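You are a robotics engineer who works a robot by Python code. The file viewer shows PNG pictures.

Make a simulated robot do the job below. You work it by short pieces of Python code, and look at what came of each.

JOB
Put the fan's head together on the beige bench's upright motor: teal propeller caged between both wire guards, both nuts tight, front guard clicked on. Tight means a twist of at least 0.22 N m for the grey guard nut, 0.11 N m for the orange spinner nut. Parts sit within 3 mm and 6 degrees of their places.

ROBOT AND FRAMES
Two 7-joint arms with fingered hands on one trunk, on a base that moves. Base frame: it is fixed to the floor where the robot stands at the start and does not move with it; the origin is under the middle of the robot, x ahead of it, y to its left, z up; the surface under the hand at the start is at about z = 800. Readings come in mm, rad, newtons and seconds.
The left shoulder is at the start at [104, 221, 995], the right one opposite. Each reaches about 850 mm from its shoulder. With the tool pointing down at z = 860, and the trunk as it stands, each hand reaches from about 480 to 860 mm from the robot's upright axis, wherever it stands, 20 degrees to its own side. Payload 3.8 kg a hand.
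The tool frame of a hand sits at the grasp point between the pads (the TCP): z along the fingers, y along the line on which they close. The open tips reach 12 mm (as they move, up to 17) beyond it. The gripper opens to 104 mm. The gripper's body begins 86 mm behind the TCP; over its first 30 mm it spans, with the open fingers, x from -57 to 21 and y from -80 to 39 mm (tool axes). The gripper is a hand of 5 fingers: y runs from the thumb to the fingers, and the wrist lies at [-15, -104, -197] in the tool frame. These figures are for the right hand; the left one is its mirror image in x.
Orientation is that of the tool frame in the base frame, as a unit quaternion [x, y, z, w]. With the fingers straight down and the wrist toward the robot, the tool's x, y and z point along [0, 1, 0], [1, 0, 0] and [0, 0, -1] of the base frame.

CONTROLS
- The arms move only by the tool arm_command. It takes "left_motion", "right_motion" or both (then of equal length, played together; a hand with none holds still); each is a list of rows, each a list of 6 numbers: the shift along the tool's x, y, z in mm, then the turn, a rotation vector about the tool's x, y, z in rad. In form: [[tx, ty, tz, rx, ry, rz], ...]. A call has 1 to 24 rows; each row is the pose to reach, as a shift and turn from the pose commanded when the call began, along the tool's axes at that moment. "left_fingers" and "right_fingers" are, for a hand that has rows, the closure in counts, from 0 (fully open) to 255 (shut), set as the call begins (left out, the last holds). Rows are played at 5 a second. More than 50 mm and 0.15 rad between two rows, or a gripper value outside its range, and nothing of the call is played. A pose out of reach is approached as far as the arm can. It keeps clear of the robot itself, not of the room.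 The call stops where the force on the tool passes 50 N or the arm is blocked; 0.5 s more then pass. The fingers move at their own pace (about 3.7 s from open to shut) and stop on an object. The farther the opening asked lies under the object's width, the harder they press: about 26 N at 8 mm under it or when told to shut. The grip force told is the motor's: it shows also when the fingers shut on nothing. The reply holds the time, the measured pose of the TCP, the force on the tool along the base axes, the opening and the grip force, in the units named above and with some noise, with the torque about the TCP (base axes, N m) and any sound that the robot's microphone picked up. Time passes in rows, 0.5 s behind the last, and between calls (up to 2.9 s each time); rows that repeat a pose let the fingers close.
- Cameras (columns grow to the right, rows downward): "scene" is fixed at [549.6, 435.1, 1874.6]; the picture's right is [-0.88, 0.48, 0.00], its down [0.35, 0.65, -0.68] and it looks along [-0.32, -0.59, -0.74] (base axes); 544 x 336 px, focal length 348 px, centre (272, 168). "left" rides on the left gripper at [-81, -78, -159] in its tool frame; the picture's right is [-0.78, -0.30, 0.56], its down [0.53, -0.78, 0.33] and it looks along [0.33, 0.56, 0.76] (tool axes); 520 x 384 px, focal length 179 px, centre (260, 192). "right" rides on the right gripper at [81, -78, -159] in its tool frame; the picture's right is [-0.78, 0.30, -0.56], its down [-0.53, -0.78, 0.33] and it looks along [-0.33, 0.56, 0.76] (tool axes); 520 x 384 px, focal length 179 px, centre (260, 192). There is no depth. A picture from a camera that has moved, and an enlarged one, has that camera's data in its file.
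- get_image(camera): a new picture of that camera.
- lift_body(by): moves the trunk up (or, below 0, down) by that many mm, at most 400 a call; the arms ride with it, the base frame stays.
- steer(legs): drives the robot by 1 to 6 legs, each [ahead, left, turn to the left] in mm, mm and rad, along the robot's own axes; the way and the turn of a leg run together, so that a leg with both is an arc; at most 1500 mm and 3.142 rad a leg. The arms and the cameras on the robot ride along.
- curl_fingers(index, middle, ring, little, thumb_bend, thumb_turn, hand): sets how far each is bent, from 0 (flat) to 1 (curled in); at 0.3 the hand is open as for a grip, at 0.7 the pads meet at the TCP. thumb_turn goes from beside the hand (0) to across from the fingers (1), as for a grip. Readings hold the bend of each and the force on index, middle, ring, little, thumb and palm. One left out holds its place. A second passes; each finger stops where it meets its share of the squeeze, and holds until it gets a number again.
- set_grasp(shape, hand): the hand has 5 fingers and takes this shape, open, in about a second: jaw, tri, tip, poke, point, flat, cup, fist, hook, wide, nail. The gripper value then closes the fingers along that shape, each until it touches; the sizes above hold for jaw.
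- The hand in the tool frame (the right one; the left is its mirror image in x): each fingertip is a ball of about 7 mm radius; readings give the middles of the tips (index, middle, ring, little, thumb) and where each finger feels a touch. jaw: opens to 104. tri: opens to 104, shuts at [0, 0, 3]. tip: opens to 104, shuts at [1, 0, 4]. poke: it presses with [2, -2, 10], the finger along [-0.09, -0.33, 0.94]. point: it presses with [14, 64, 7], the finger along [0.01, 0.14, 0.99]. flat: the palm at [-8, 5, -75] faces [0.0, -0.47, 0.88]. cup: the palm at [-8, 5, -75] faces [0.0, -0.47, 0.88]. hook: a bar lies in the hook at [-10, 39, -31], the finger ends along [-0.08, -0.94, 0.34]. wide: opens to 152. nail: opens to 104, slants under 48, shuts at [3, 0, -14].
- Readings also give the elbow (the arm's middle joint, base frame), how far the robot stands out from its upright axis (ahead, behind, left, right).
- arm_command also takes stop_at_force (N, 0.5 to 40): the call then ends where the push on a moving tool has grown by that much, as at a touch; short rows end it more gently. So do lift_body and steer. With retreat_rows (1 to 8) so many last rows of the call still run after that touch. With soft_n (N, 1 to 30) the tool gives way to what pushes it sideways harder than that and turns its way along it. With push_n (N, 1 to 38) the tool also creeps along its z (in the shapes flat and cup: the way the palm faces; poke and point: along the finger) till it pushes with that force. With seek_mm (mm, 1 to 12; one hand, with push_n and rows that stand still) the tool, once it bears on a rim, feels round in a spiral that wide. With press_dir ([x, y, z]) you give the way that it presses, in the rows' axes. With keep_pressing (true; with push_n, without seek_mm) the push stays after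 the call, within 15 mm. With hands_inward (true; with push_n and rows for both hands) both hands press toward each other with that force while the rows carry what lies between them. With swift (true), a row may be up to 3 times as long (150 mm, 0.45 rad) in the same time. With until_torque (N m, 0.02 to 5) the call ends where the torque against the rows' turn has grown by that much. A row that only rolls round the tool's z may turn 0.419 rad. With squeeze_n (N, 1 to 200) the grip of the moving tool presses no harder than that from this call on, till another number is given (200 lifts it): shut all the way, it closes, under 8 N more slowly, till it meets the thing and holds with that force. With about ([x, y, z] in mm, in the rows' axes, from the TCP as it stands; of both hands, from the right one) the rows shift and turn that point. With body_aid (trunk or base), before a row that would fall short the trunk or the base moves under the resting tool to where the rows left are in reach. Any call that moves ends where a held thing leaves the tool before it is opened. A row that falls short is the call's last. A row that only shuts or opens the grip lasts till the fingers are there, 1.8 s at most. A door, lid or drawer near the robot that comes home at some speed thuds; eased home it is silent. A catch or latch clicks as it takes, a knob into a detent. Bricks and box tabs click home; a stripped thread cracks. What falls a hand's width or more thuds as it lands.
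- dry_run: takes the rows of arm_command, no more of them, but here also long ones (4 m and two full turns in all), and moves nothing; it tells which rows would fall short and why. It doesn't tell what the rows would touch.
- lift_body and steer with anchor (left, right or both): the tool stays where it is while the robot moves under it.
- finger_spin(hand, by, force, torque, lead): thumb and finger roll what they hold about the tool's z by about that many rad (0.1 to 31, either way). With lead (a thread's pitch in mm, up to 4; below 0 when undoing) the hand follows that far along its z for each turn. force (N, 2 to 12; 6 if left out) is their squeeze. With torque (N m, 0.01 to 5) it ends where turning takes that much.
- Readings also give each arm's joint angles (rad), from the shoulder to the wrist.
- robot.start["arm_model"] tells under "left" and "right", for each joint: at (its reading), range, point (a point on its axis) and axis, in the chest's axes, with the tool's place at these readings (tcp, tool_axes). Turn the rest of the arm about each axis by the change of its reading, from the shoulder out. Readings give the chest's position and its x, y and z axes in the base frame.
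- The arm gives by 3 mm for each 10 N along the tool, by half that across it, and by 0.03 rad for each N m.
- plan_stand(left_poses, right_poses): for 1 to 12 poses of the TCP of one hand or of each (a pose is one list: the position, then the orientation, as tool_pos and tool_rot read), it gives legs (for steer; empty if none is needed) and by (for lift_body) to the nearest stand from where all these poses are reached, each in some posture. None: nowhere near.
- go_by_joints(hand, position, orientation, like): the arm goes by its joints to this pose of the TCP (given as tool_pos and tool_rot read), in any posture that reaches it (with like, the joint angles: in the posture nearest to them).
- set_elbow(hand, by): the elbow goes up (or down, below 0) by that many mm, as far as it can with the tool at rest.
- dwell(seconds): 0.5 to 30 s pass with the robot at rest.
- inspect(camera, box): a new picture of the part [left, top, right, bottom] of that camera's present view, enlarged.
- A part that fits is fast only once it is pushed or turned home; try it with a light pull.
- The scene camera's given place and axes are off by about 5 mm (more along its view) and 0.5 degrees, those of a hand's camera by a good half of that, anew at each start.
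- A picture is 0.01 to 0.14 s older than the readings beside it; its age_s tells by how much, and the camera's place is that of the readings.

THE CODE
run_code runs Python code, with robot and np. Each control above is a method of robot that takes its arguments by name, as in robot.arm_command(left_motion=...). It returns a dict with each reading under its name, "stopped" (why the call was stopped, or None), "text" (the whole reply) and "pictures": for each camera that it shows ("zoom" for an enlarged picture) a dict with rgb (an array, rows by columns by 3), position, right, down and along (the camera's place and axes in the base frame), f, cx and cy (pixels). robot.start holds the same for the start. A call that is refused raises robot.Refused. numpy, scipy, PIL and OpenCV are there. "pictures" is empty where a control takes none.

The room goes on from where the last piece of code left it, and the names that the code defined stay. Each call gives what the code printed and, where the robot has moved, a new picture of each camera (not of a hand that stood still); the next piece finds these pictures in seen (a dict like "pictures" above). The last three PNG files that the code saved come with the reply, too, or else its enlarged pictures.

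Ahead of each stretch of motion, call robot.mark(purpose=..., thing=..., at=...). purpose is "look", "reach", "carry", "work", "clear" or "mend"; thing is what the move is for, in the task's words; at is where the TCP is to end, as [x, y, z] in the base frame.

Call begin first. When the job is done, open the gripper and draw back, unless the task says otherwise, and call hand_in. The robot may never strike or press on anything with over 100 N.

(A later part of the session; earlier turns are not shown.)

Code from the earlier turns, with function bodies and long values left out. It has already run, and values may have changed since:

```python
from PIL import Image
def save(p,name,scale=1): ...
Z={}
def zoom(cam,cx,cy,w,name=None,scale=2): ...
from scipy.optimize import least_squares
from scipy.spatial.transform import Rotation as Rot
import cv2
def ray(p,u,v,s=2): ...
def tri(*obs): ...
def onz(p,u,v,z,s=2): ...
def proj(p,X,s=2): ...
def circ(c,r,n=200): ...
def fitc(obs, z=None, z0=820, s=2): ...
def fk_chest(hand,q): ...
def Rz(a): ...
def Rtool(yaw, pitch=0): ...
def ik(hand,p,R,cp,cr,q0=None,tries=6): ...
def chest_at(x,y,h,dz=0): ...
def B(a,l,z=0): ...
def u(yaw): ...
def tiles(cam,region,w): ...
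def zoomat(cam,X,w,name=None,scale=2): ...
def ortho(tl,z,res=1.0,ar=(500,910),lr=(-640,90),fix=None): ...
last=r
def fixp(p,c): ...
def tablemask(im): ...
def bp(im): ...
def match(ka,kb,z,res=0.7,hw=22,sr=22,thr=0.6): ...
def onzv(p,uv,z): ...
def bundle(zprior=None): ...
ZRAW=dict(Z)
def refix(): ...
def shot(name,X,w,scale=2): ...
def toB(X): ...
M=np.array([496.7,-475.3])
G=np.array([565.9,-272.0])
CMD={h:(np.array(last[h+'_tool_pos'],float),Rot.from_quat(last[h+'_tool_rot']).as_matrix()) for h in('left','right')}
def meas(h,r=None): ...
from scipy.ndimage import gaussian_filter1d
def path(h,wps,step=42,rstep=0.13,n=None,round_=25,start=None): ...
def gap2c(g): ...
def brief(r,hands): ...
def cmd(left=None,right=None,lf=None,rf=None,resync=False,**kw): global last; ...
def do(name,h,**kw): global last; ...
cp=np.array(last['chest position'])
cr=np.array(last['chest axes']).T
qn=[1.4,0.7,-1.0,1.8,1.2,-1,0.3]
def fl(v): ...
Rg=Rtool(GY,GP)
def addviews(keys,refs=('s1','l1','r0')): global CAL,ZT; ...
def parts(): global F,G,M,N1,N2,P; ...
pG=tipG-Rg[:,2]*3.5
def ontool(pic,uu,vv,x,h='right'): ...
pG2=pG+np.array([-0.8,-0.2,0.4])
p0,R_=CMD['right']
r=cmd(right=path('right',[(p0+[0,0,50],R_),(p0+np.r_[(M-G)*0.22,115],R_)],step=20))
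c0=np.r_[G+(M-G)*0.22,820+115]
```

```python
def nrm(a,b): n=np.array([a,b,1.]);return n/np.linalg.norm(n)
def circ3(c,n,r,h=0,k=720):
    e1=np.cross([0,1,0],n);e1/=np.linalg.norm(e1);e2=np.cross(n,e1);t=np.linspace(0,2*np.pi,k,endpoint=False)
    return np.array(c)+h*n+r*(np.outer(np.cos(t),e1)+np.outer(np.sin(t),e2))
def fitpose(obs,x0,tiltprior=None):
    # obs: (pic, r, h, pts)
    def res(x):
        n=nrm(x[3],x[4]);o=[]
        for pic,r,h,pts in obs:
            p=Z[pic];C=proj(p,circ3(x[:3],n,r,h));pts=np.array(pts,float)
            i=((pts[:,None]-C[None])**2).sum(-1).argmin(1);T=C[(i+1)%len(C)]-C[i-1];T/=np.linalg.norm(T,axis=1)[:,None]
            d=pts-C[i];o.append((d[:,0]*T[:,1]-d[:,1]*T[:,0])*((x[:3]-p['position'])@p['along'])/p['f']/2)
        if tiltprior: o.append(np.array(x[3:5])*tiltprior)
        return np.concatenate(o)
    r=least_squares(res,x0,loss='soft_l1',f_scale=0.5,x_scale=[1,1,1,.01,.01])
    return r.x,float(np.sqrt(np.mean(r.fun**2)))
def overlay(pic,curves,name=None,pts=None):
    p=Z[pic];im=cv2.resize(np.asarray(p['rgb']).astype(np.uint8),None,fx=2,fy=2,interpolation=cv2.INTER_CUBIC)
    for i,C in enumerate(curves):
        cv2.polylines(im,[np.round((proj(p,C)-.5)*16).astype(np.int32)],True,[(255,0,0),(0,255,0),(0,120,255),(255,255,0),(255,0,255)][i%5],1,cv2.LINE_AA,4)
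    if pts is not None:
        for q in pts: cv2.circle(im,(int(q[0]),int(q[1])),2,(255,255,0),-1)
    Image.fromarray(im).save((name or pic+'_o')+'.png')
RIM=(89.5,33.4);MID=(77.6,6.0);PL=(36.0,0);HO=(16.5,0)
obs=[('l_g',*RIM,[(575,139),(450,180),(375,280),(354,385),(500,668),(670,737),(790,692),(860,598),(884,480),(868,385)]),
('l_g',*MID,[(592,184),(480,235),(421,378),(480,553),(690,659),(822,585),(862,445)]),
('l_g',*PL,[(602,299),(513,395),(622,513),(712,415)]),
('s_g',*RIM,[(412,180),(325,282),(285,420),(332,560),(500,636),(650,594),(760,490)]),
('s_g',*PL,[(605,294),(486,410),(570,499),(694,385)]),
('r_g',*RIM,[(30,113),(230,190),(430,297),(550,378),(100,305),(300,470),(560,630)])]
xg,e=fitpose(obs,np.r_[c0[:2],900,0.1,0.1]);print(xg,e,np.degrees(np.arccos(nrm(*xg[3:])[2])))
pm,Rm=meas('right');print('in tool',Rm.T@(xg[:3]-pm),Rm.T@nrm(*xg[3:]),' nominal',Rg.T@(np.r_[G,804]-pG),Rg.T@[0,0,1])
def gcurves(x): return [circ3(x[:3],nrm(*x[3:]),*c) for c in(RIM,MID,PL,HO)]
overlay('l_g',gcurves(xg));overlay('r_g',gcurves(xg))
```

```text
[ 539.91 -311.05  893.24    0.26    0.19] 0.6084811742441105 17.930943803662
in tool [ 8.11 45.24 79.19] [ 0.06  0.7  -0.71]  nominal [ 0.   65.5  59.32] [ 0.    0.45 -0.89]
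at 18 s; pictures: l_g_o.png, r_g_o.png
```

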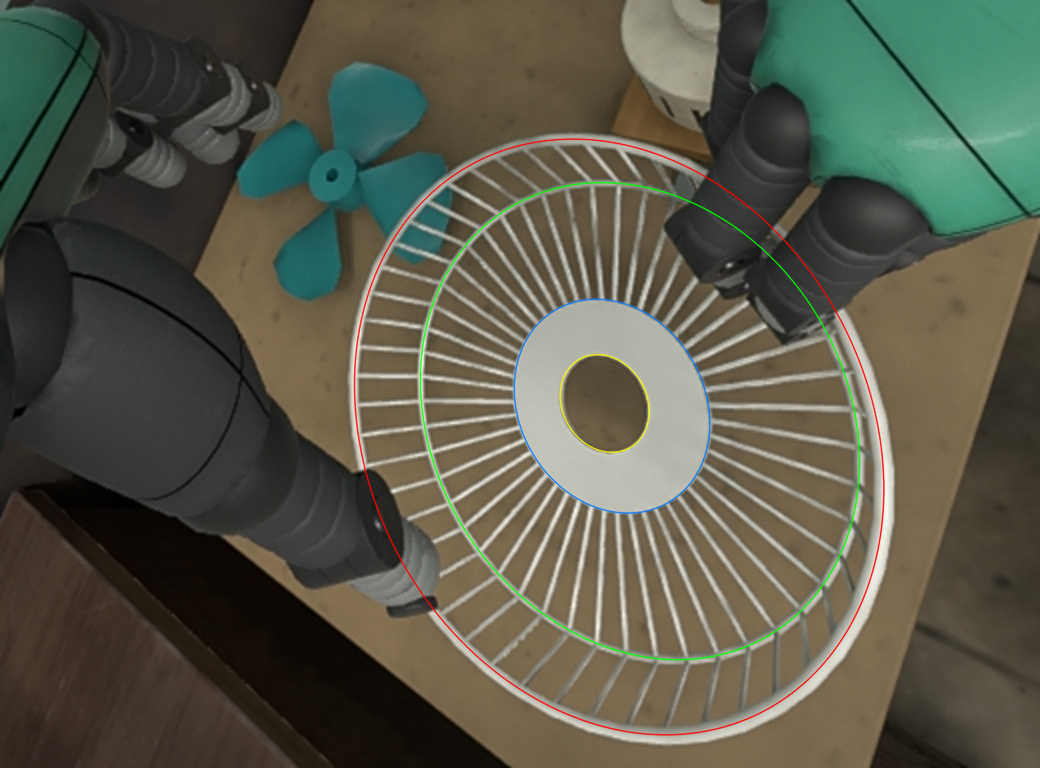

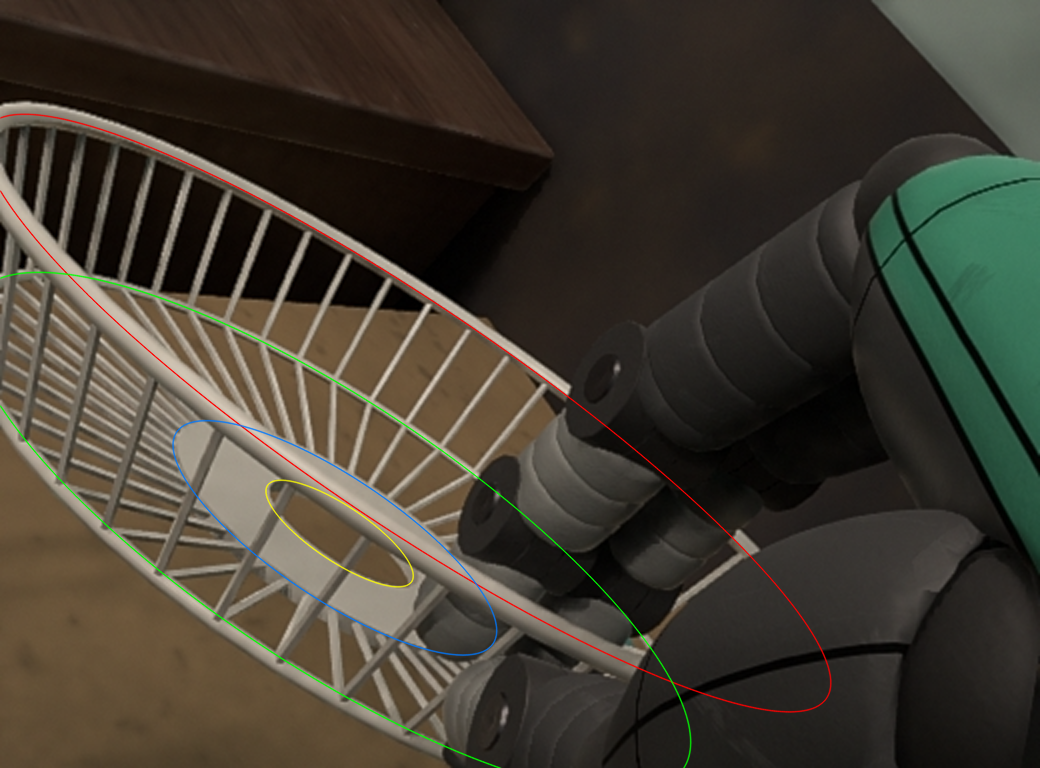

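```python
def align(n,t=np.array([0,0,1.])):
    a=np.cross(n,t);s=np.linalg.norm(a);return Rot.from_rotvec(a/s*np.arctan2(s,n@t)).as_matrix() if s>1e-9 else np.eye(3)
pm,Rm=meas('right');ct=Rm.T@(xg[:3]-pm);nt=Rm.T@nrm(*xg[3:])
R1=align(Rm@nt)@Rm;R2=Rz(np.radians(13))@R1
p2=np.r_[M,948]-R2@ct
p1=np.r_[pm[:2]+(p2[:2]-pm[:2])*0.08,p2[2]]
rows=path('right',[(p1,R1),(p2,R2)],step=20,rstep=0.07,round_=15)
print(len(rows),p2,robot.dry_run(right_motion=rows)['text'])
print(robot.dry_run(right_motion=path('right',[(p1,R1),(p2,R2),(p2-[0,0,75],R2)],step=30,rstep=0.1))['text'])
print(ik('right',p2-[0,0,75],R2,cp,cr,qn,1))
r=cmd(right=rows)
c0=np.r_[M,960]
shot('r_g',c0,130);shot('l_g',c0,250);shot('s_g',c0,110)
```

```text
15 [ 433.52 -533.65  972.23] every row is in reach
right fingertips at the last pose, as now bent (base frame): [[435.0, -524.0, 974.0], [445.0, -535.0, 972.0], [411.0, -585.0, 1015.0], [415.0, -598.0, 1017.0], [433.0, -537.0, 967.0]]
every row is in reach
right fingertips at the last pose, as now bent (base frame): [[435.0, -524.0, 899.0], [445.0, -535.0, 897.0], [411.0, -585.0, 940.0], [415.0, -598.0, 942.0], [434.0, -537.0, 892.0]]
(array([ 0.75,  0.94, -0.33,  2.13,  1.69, -0.65, -0.45]), 0.022353300570663225, 0.38703666872860865)
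right err [ 0.68 -1.25 -1.33] [-1.76  2.33 -4.16]
t 21.7 stopped None
right pos [434.2, -534.9, 970.9] F [0.1, -0.5, -1.6] T [-0.01, 0.07, -0.02] gap 0.0 grip 26.0 ff [12.5, 11.7, 0.0, 0.1, 25.1, 0.0]
   tips [[9.1, 8.8, 4.8], [-9.3, 2.2, 3.0], [-24.8, -3.8, -66.1], [-36.9, -5.3, -70.8], [3.9, -5.0, 3.5]] q [1.826, 1.299, -1.34, 2.124, 2.238, -0.349, -0.548] elbow [ 261.78 -752.08  994.6 ]
  > right_touch: [[10.4, 6.5, 2.3], [-9.3, -1.2, 1.2], -, -, [2.6, -1.6, 4.3]]
  > right joints allow a turn about the tool's z of: [0.0, -2.967]
at 22 s; pictures: scene, right, r_g.png, l_g.png, s_g.png
```

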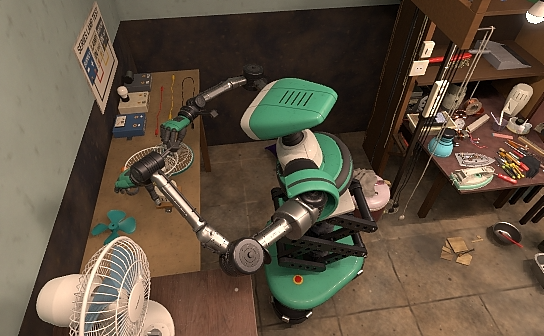

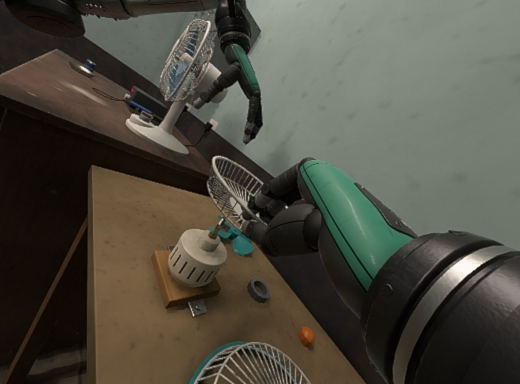

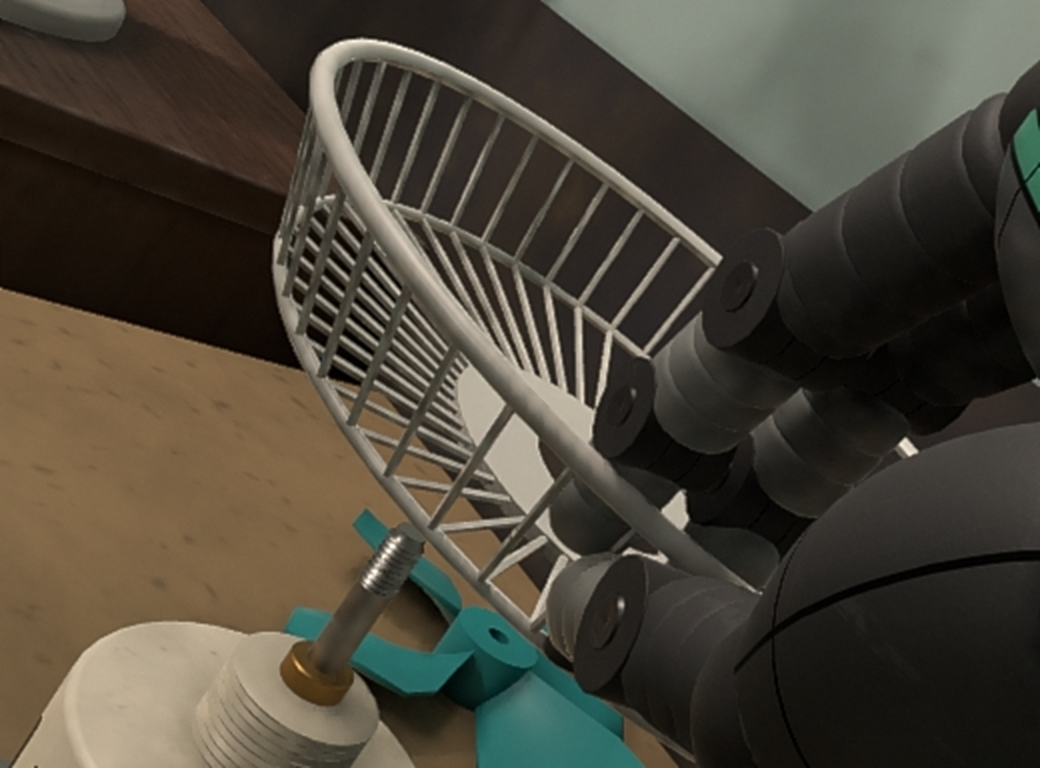

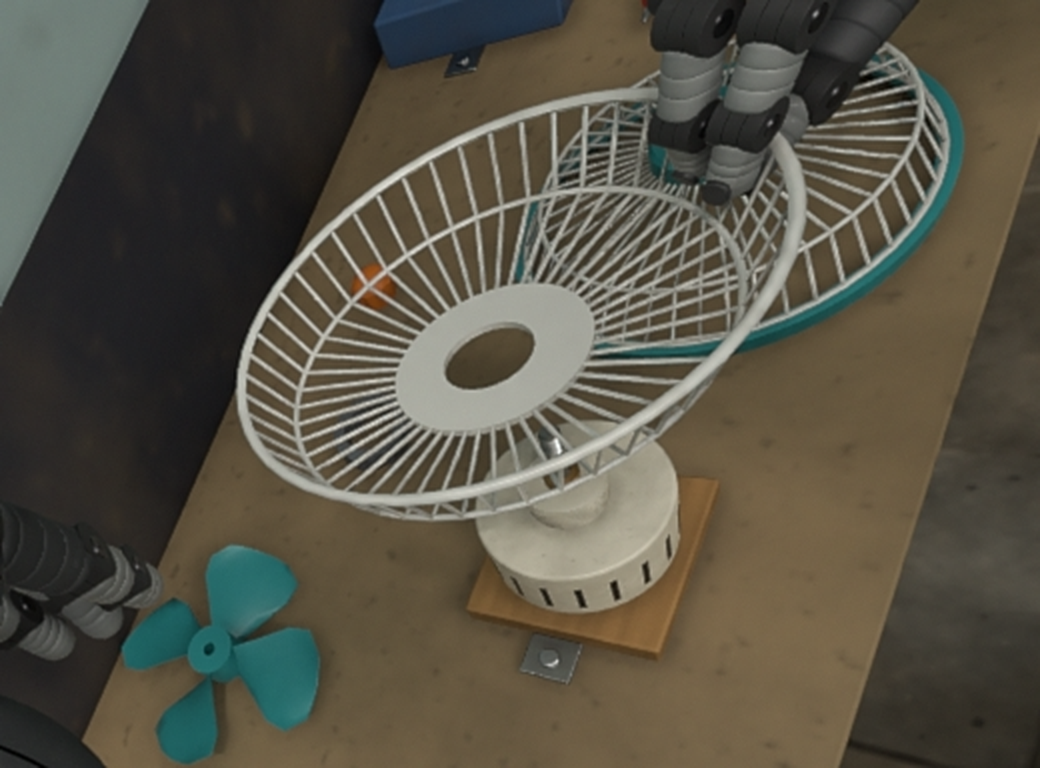

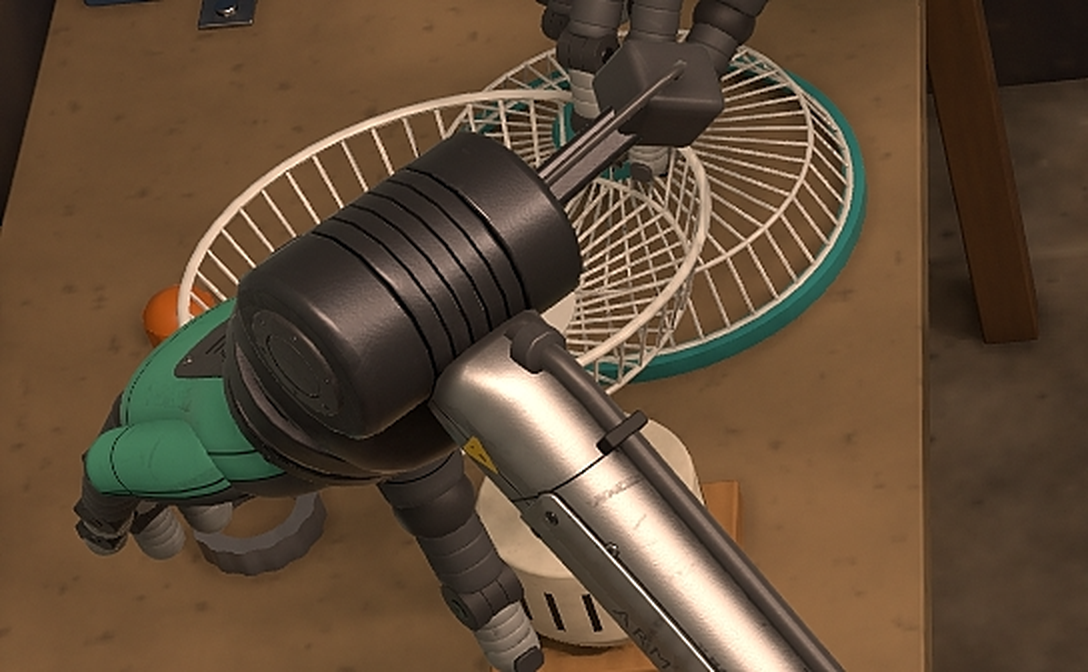

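```python
obs=[('l_g',*RIM,[(620,95),(520,115),(400,172),(290,272),(243,385),(290,478),(400,502),(550,466),(700,372),(770,290),(797,200)]),
('l_g',*MID,[(610,189),(470,218),(340,312),(298,420),(745,290)]),
('l_g',*PL,[(535,283),(395,385),(455,432),(595,325)]),
('s_g',*RIM,[(530,94),(370,124),(240,199),(184,300),(705,215),(650,318)]),
('r_g',*RIM,[(365,48),(320,90),(500,105),(700,246),(400,250),(520,395),(650,525)])]
xg,e=fitpose(obs,np.r_[M+[15,-15],940,0.1,0.1]);print(xg,e,np.degrees(np.arccos(nrm(*xg[3:])[2])),xg[:2]-M)
pm,Rm=meas('right');print('in tool',Rm.T@(xg[:3]-pm),Rm.T@nrm(*xg[3:]))
overlay('l_g',gcurves(xg))
shot('r_t',np.r_[M,915],30);shot('r_t2',np.r_[M,880],40)
```

```text
[ 513.34 -494.32  950.57    0.     -0.13] 0.8088838278579381 7.626805788953566 [ 16.   -21.69]
in tool [-16.78  49.07  75.06] [-0.05  0.64 -0.77]
at 22 s; pictures: l_g_o.png, r_t.png, r_t2.png
```

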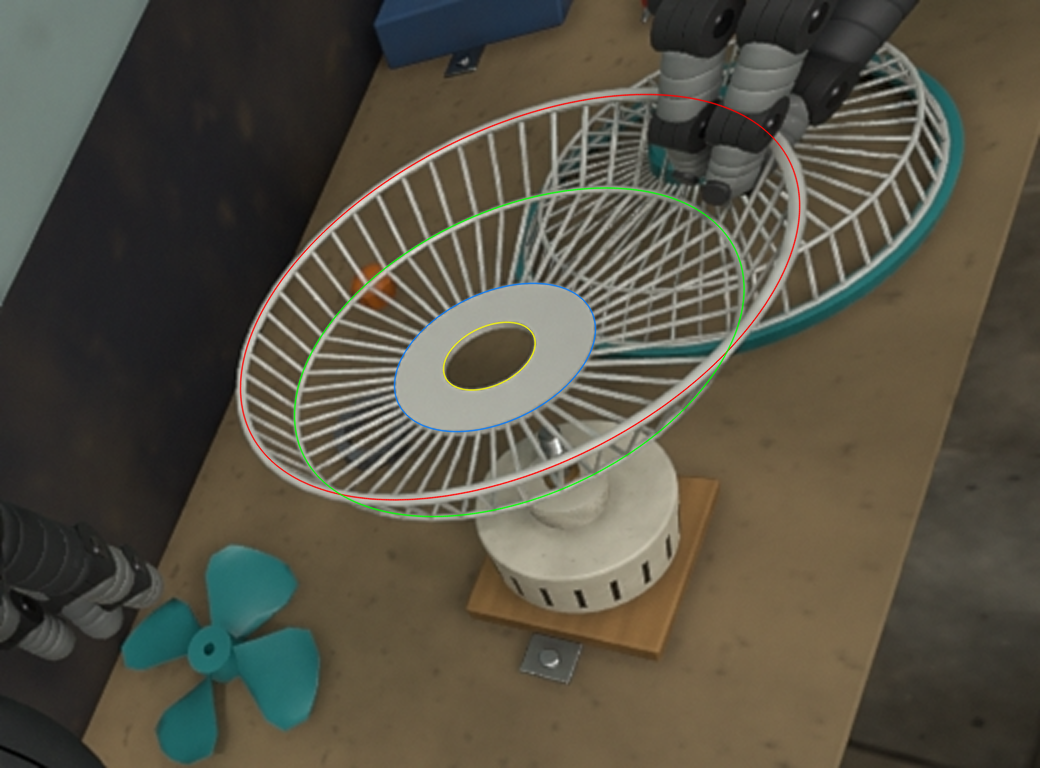

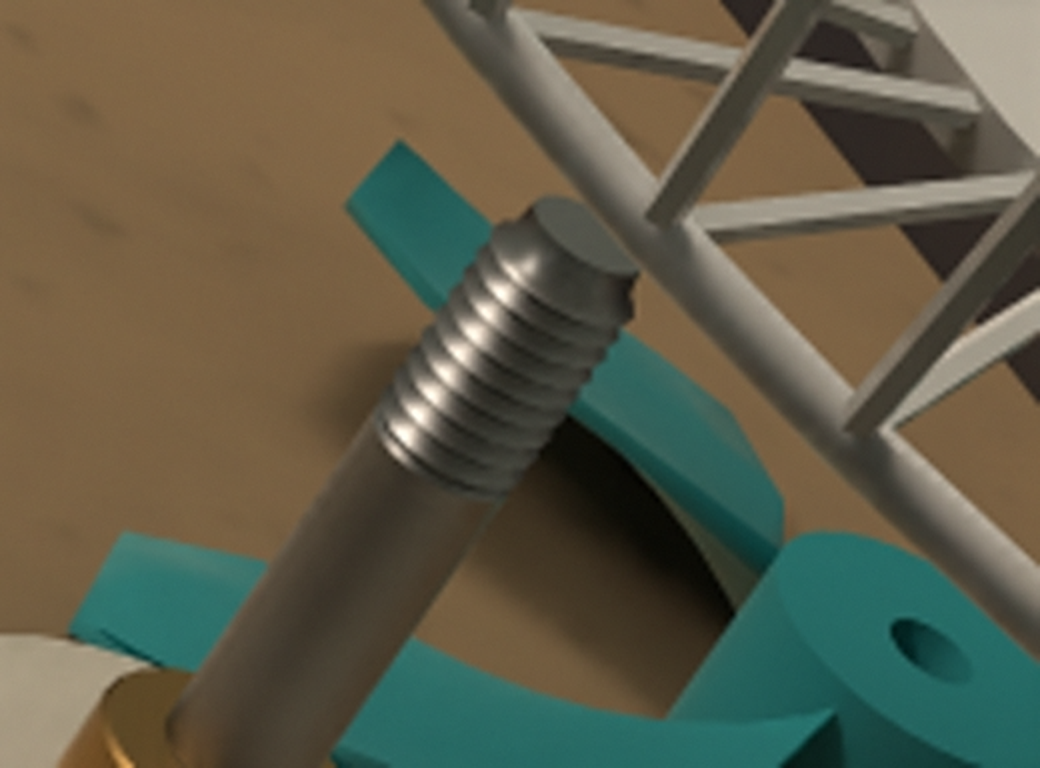

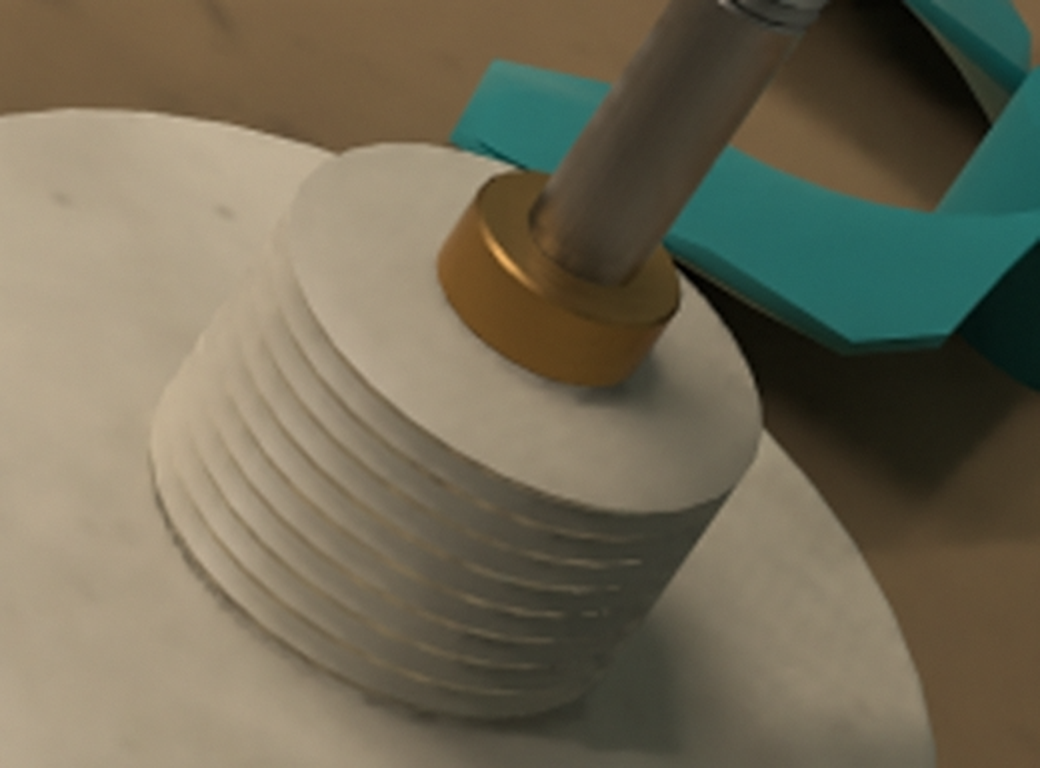

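```python
from scipy.ndimage import map_coordinates
def ridgepts(pic,x,r,h,wire,search=4.0,k=120,edge=0):
    p=Z[pic];im=np.asarray(p['rgb']).astype(float);w=im.min(2)
    C3=circ3(x[:3],nrm(*x[3:]),r,h,k);C=proj(p,C3,1);T=np.roll(C,-1,0)-np.roll(C,1,0);T/=np.linalg.norm(T,axis=1)[:,None];Nn=np.c_[T[:,1],-T[:,0]]
    if ((C-C.mean(0))*Nn).sum()<0: Nn=-Nn
    sc=p['f']/((C3-p['position'])@p['along']);out=[]
    for c,n,t,s in zip(C,Nn,T,sc):
        if not(5<c[0]<w.shape[1]-5 and 5<c[1]<w.shape[0]-5): continue
        d=np.arange(-(search+wire*2+1)*s,(search+wire*2+1)*s,0.25)
        pr=np.mean([map_coordinates(w,[(c[1]+n[1]*d+t[1]*a*s)-.5,(c[0]+n[0]*d+t[0]*a*s)-.5],order=1,mode='nearest') for a in np.linspace(-1,1,7)*min(3,r/15)],0)
        if edge: f=edge*gaussian_filter1d(pr,4,order=1)*8
        else: f=gaussian_filter1d(pr,wire*s*4*.35)-gaussian_filter1d(pr,wire*s*4*.9)
        f[abs(d)>search*s]=-1e9;i=f.argmax()
        if f[i]>12 and abs(d[i])<search*s-0.5: out.append((c+n*d[i])*2)
    return out
def autoguard(x,pics,search=(8,4,2)):
    for s in search:
        obs=[]
        for pic in pics:
            obs.append((pic,*RIM,ridgepts(pic,x,*RIM,4.5,s)))
            if pic[0]!='r': obs.append((pic,*PL,ridgepts(pic,x,*PL,1,s,60,-1)))
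        obs=[o for o in obs if len(o[3])]
        x,e=fitpose(obs,x)
    print('guard',x,'rms',round(e,2),'tilt',round(np.degrees(np.arccos(nrm(*x[3:])[2])),1),'off',x[:2]-M,[len(o[3]) for o in obs])
    return x
def place_rows(h,x,target,**kw):
    # rows that bring the held part's point x[:3] to target and its axis upright
    p,R=CMD[h];A=align(nrm(*x[3:]));return np.array(target)+A@(p-x[:3]),A@R
p2,R2=place_rows('right',xg,np.r_[M,936])
rows=path('right',[(p2+[0,0,6],R2),(p2,R2)],step=10,rstep=0.05,round_=5)
print(robot.dry_run(right_motion=rows)['text'])
r=cmd(right=rows)
c0=np.r_[M,950]
shot('r_g',c0,130);shot('l_g',c0,200)
xg=autoguard(np.r_[M,936,0,0],['l_g','r_g'])
pm,Rm=meas('right');print('in tool',Rm.T@(xg[:3]-pm),Rm.T@nrm(*xg[3:]))
overlay('l_g',gcurves(xg),'l_g');overlay('r_g',gcurves(xg),'r_g')
```

```text
every row is in reach
right fingertips at the last pose, as now bent (base frame): [[420.0, -495.0, 964.0], [426.0, -514.0, 962.0], [395.0, -554.0, 1012.0], [399.0, -566.0, 1015.0], [414.0, -507.0, 957.0]]
right err [-0.77 -1.45  0.16] [ 2.3   1.95 -0.21]
t 23.5 stopped None
right pos [416.7, -510.2, 962.7] F [0.4, -0.4, -0.3] T [-0.06, 0.02, -0.01] gap 0.0 grip 26.0 ff [2.0, 18.8, 0.1, 0.1, 20.8, 0.1]
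   tips [[6.7, -3.0, 0.0], [-7.9, 6.3, 5.2], [-24.8, -3.8, -66.1], [-36.9, -5.3, -70.8], [-14.4, 2.0, -1.7]] q [2.0, 1.307, -1.494, 2.239, 1.89, -0.346, -0.25] elbow [ 259.8  -753.07 1007.6 ]
  > right_touch: [[4.0, -1.6, -8.7], [-10.5, 4.2, 3.0], -, -, [-12.2, 3.8, -0.7]]
  > right joints allow a turn about the tool's z of: [0.0, 0.0]
guard [ 499.34 -474.22  936.16    0.05    0.05] rms 0.99 tilt 4.0 off [ 2.01 -1.59] [8, 22, 6]
in tool [-20.5   49.41  77.25] [-0.03  0.69 -0.72]
at 23 s; pictures: scene, right, l_g.png, r_g.png
```

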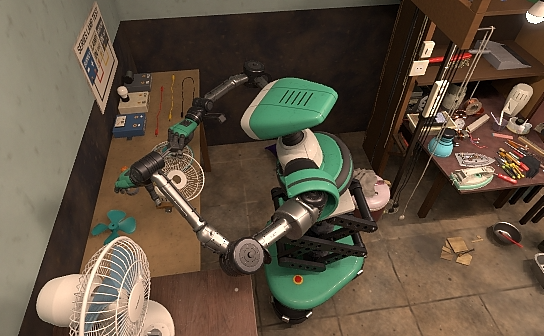

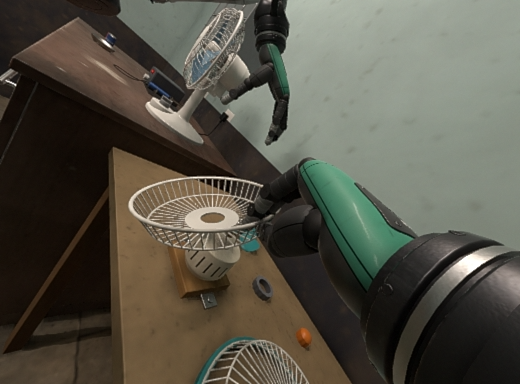

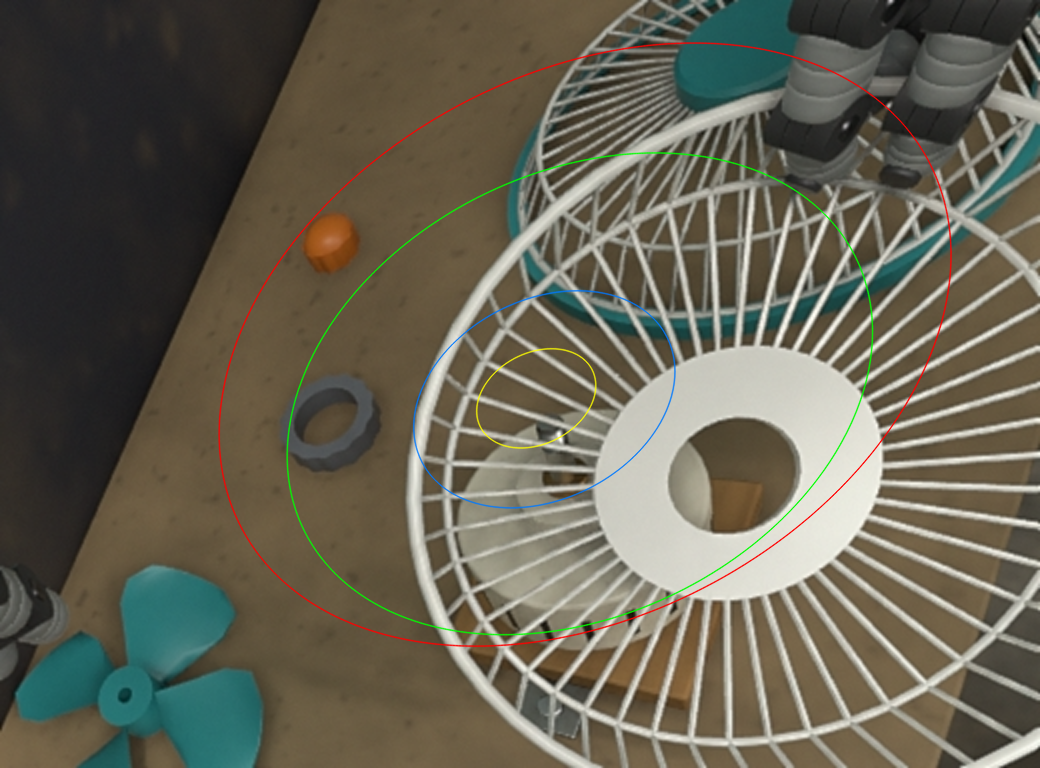

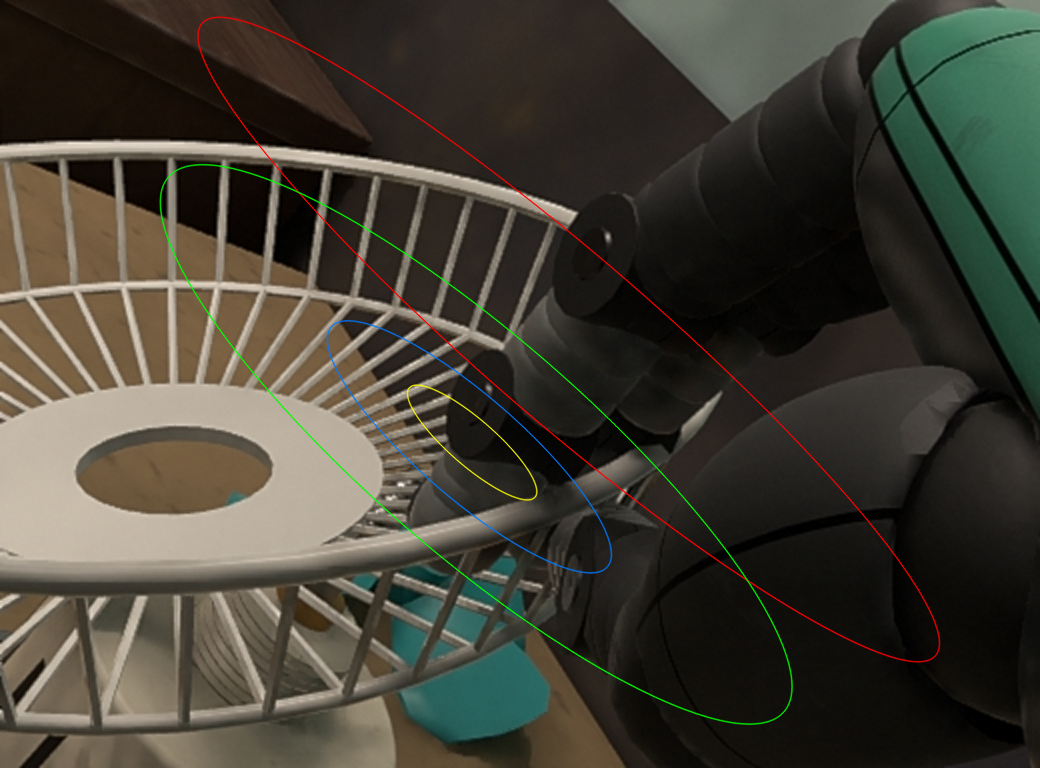

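```python
a=last['pictures']['right'];b=seen['right'];g=robot.get_image(camera='right');c=g['pictures']['right'];print(g['text'],g.keys())
print(a['age_s'],b['age_s'],c['age_s'])
for p,q in((a,b),(b,c)):
    d=abs(p['rgb'].astype(float)-q['rgb']).mean(2);print(d[170:255,120:270].mean(),d[280:380,120:200].mean())
Image.fromarray(np.vstack([cv2.resize(p['rgb'][160:280,110:320],None,fx=4,fy=4,interpolation=cv2.INTER_CUBIC) for p in(a,c)])).save('a.png')
shot('l_g',np.r_[M+[-55,35],950],260);shot('r_g',np.r_[M+[-55,35],950],190)
```

```text
Traceback (most recent call last):
  File "code27", line 2, in <module>
    a=last['pictures']['right'];b=seen['right'];g=robot.get_image(camera='right');c=g['pictures']['right'];print(g['text'],g.keys())
      ~~~~~~~~~~~~~~~~^^^^^^^^^
KeyError: 'right'
at 23 s; pictures: none, as the robot has not moved
```

```python
b=seen['right'];g=robot.get_image(camera='right');c=g['pictures']['right'];print(g['text'],g.keys())
print([ (k,p['age_s']) for k,p in seen.items()],c['age_s'],ZRAW['l_g']['age_s'],ZRAW['r_g']['age_s'])
d=abs(b['rgb'].astype(float)-c['rgb']).mean(2);print(d[170:255,120:270].mean(),d[280:380,120:200].mean())
shot('l_g',np.r_[M+[-55,35],950],260);shot('r_g',np.r_[M+[-55,35],950],190);shot('s_g',np.r_[M+[-55,35],950],110)
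```

```text
taken dict_keys(['stopped', 'text', 'taken', 'pictures'])
[('scene', 0.03), ('right', 0.053), ('left', 0.036)] 0.053 0.036 0.053
10.915111111111111 8.956625
at 23 s; pictures: l_g.png, r_g.png, s_g.png
```

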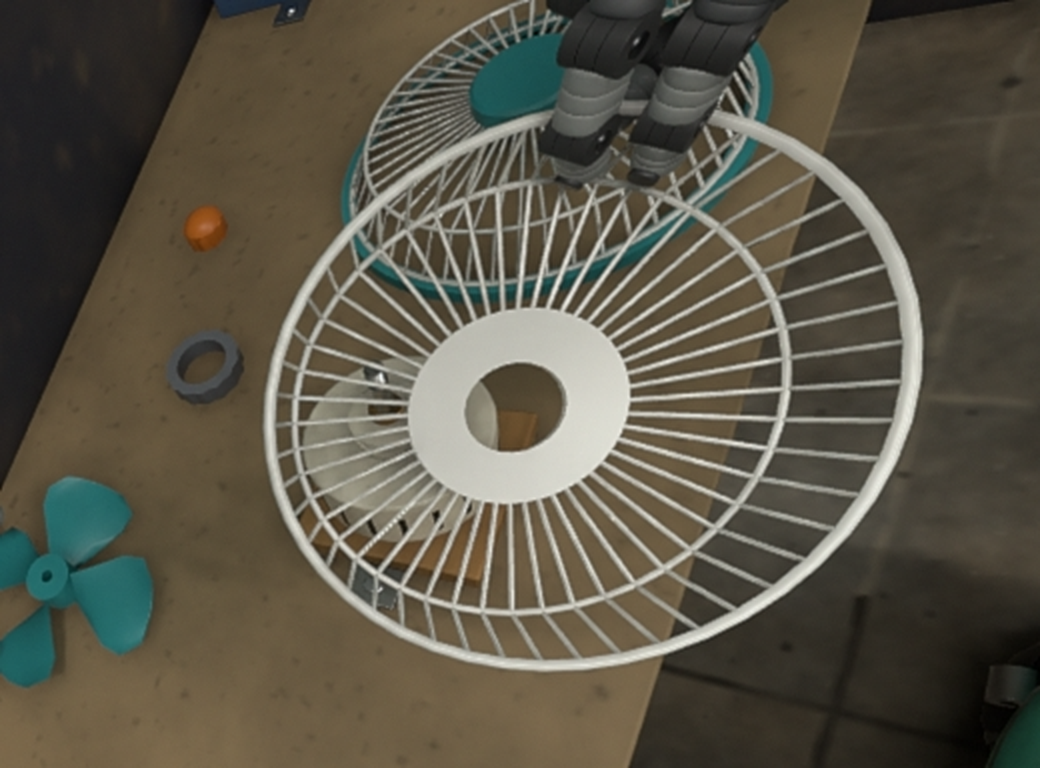

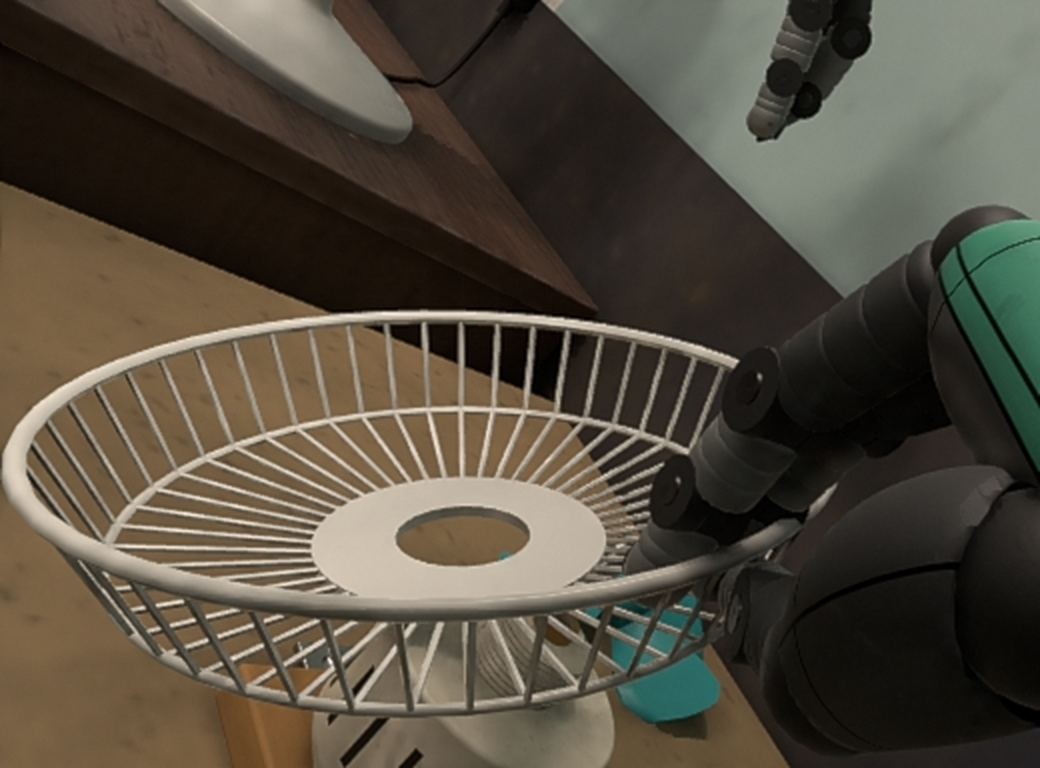

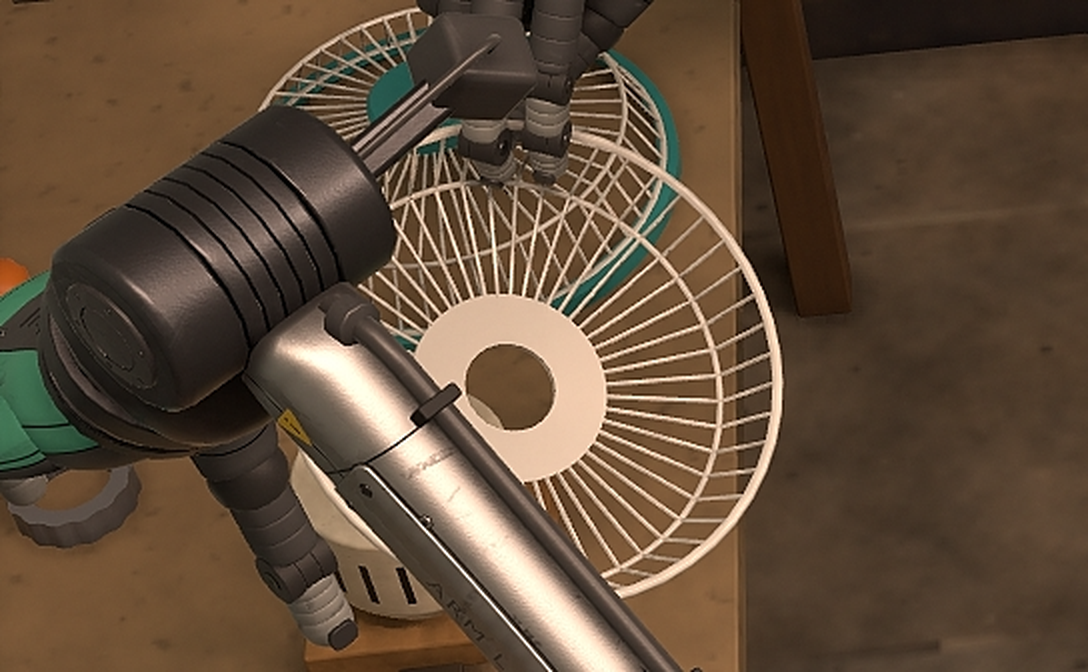

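```python
obs=[('l_g',*RIM,[(500,131),(380,205),(295,312),(270,430),(310,548),(420,638),(560,664),(700,630),(830,540),(900,420),(905,280),(820,165)]),
('l_g',*PL,[(535,308),(408,410),(505,503),(631,395)]),
('s_g',*RIM,[(630,153),(740,248),(778,390),(745,500),(660,578)]),
('r_g',*RIM,[(440,316),(200,342),(15,465),(130,568),(420,606),(680,575),(700,350)])]
xg,e=fitpose(obs,np.r_[M+[-55,35],930,-0.1,0.3]);print(xg,e,np.degrees(np.arccos(nrm(*xg[3:])[2])),xg[:2]-M)
xg=autoguard(xg,['l_g','r_g','s_g'],(3,2))
pm,Rm=meas('right');n=nrm(*xg[3:]);print('in tool',Rm.T@(xg[:3]-pm),Rm.T@n)
def ing(X,x):
    n=nrm(*x[3:]);d=np.array(X)-x[:3];h=d@n;v=d-h*n
    e1=np.cross([0,1,0],n);e1/=np.linalg.norm(e1);e2=np.cross(n,e1)
    return np.array([np.linalg.norm(v),h,np.arctan2(v@e2,v@e1)*84])
print('shaft tip r,h',ing(np.r_[M,925],xg))
for i in(0,1,4):
    a=ing(pm+Rm@np.array(last['right_fingertips'][i]),xg);print(i,a,'dist out of wall',(a[0]-77.6)*np.cos(.408)-(a[1]-6)*np.sin(.408),'below rim',(89.5-a[0])*np.sin(.408)+(33.4-a[1])*np.cos(.408))
for pics in(['l_g'],['s_g'],['r_g']): autoguard(xg,pics,(3,2))
print(last['text'])
```

```text
[ 452.08 -450.87  910.18   -0.4     0.62] 0.8174268738320708 36.35626092876014 [-45.25  21.75]
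guard [ 452.36 -450.21  910.5    -0.38    0.61] rms 0.53 tilt 35.6 off [-44.98  22.42] [116, 60, 78, 73, 46]
in tool [28.23 16.93 80.69] [ 0.54  0.58 -0.61]
shaft tip r,h [ 50.63 -13.12 -31.12]
0 [  81.91   25.74 -153.85] dist out of wall -3.872880666639381 below rim 10.045181175647157
1 [  81.94   20.07 -136.22] dist out of wall -1.5962050103991778 below rim 15.232915620092028
4 [  92.17   18.24 -136.76] dist out of wall 8.522523138174325 below rim 12.855451244624692
guard [ 452.34 -450.02  910.7    -0.38    0.62] rms 0.16 tilt 36.0 off [-45.    22.61] [116, 60]
guard [ 453.3  -447.58  913.71   -0.38    0.61] rms 0.34 tilt 35.8 off [-44.03  25.04] [73, 45]
guard [ 447.91 -452.29  912.12   -0.38    0.62] rms 0.41 tilt 36.1 off [-49.43  20.34] [87]
t: 23.5
left_tool_pos: [571.2, -321.9, 1045.0]
left_tool_rot: [0.968, 0.252, 0.001, 0.0]
left_ft_force: [-1.2, 0.0, 0.7]
left_wrist_torque: [0.01, -0.01, 0.03]
left_finger_gap: 103.6
left_gripper_force: 0.0
left_shape: jaw
left_bend: [0.3, 0.3, 0.3, 0.3, 0.3, 0.97]
left_finger forces: [0.1, 0.0, 0.0, 0.0, 0.1, 0.0]
left_fingertips: [[-6.6, 58.1, 2.9], [10.8, 59.4, 4.0], [27.3, 59.8, 0.7], [43.1, 57.6, -18.7], [0.5, -58.9, 1.7]]
left_joint angles: [2.065, 0.778, -1.045, 1.515, 1.604, -1.566, 0.082]
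left_elbow: [402.0, 4.3, 1047.9]
right_tool_pos: [416.7, -510.2, 962.7]
right_tool_rot: [0.409, 0.846, 0.297, 0.17]
right_ft_force: [0.4, -0.4, -0.3]
right_wrist_torque: [-0.06, 0.02, -0.01]
right_finger_gap: 0.0
right_gripper_force: 26.0
right_shape: tri
right_bend: [0.74, 0.69, 1.0, 1.0, 0.74, 1.0]
right_finger forces: [2.0, 18.8, 0.1, 0.1, 20.8, 0.1]
right_fingertips: [[6.7, -3.0, 0.0], [-7.9, 6.3, 5.2], [-24.8, -3.8, -66.1], [-36.9, -5.3, -70.8], [-14.4, 2.0, -1.7]]
right_touch: [[4.0, -1.6, -8.7], [-10.5, 4.2, 3.0], -, -, [-12.2, 3.8, -0.7]]
right_joint angles: [2.0, 1.307, -1.494, 2.239, 1.89, -0.346, -0.25]
right_elbow: [-31.5, -796.0, 1007.6]
right joints allow a turn about the tool's z of: [0.0, 0.0]
trunk travel left (down, up): [-95.0, 361.0]
robot x, y, heading: [-45.0, -258.1, -0.365]
stands out: [682.0, 358.0, 486.0, 562.0]
chest position: [14.5, -282.2, 1008.1]
chest axes: [[0.8807, -0.3372, -0.3327], [0.3576, 0.9339, 0.0], [0.3107, -0.119, 0.943]]
at 23 s; pictures: none, as the robot has not moved
```

```python
def track(h,xprev,poseprev):
    pm,Rm=meas(h);p0,R0_=poseprev;A=Rm@R0_.T;c=pm+A@(xprev[:3]-p0);n=A@nrm(*xprev[3:]);return np.r_[c,n[:2]/n[2]]
def lookguard(x,sr=(8,4,2)):
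    c0=x[:3]+15*nrm(*x[3:])
    shot('s_g',c0,110);shot('r_g',c0,190);shot('l_g',c0,230)
    x=autoguard(x,['l_g','r_g','s_g'],sr);autoguard(x,['l_g'],(2,))
    pm,Rm=meas('right');print('in tool',Rm.T@(x[:3]-pm),Rm.T@nrm(*x[3:]))
    overlay('l_g',gcurves(x),'l_g');overlay('r_g',gcurves(x),'r_g');return x
pp=meas('right');p0,R_=CMD['right']
robot.mark(purpose='mend',thing='rear wire guard',at=fl(p0+np.r_[M,912]-xg[:3]))
rows=path('right',[(p0+np.r_[M,943]-xg[:3],R_)],n=5)
print(robot.dry_run(right_motion=rows)['text'])
r=cmd(right=rows)
xg=lookguard(track('right',xg,pp))
```

```text
every row is in reach
right fingertips at the last pose, as now bent (base frame): [[456.0, -527.0, 993.0], [474.0, -533.0, 996.0], [440.0, -577.0, 1044.0], [444.0, -589.0, 1048.0], [471.0, -542.0, 999.0]]
right err [0.75 0.57 0.56] [ 2.3   1.95 -0.21]
t 25.0 stopped None
right pos [463.2, -530.6, 995.6] F [-0.3, 0.3, -0.6] T [-0.05, 0.0, -0.01] gap 0.0 grip 25.8 ff [4.1, 28.7, 0.1, 0.0, 32.8, 0.1]
   tips [[6.9, -2.1, 1.0], [-8.1, 7.1, 5.8], [-24.8, -3.8, -66.1], [-36.9, -5.3, -70.8], [-13.2, 0.7, -1.1]] q [1.983, 1.169, -1.4, 2.019, 2.028, -0.449, -0.375] elbow [ 297.9  -734.35 1012.  ]
  > right_touch: [[4.8, -1.1, -6.9], [-10.5, 5.0, 3.7], -, -, [-10.0, 3.8, 1.0]]
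  > right joints allow a turn about the tool's z of: [0.0, -2.967]
guard [ 501.42 -469.88  944.25   -0.34    0.59] rms 0.46 tilt 34.1 off [4.08 2.75] [113, 60, 93, 72, 19]
guard [ 501.4  -469.93  944.1    -0.34    0.59] rms 0.11 tilt 34.1 off [4.06 2.7 ] [113, 60]
in tool [27.22 19.34 81.67] [ 0.52  0.6  -0.6 ]
at 25 s; pictures: scene, right, s_g.png, l_g.png, r_g.png
```

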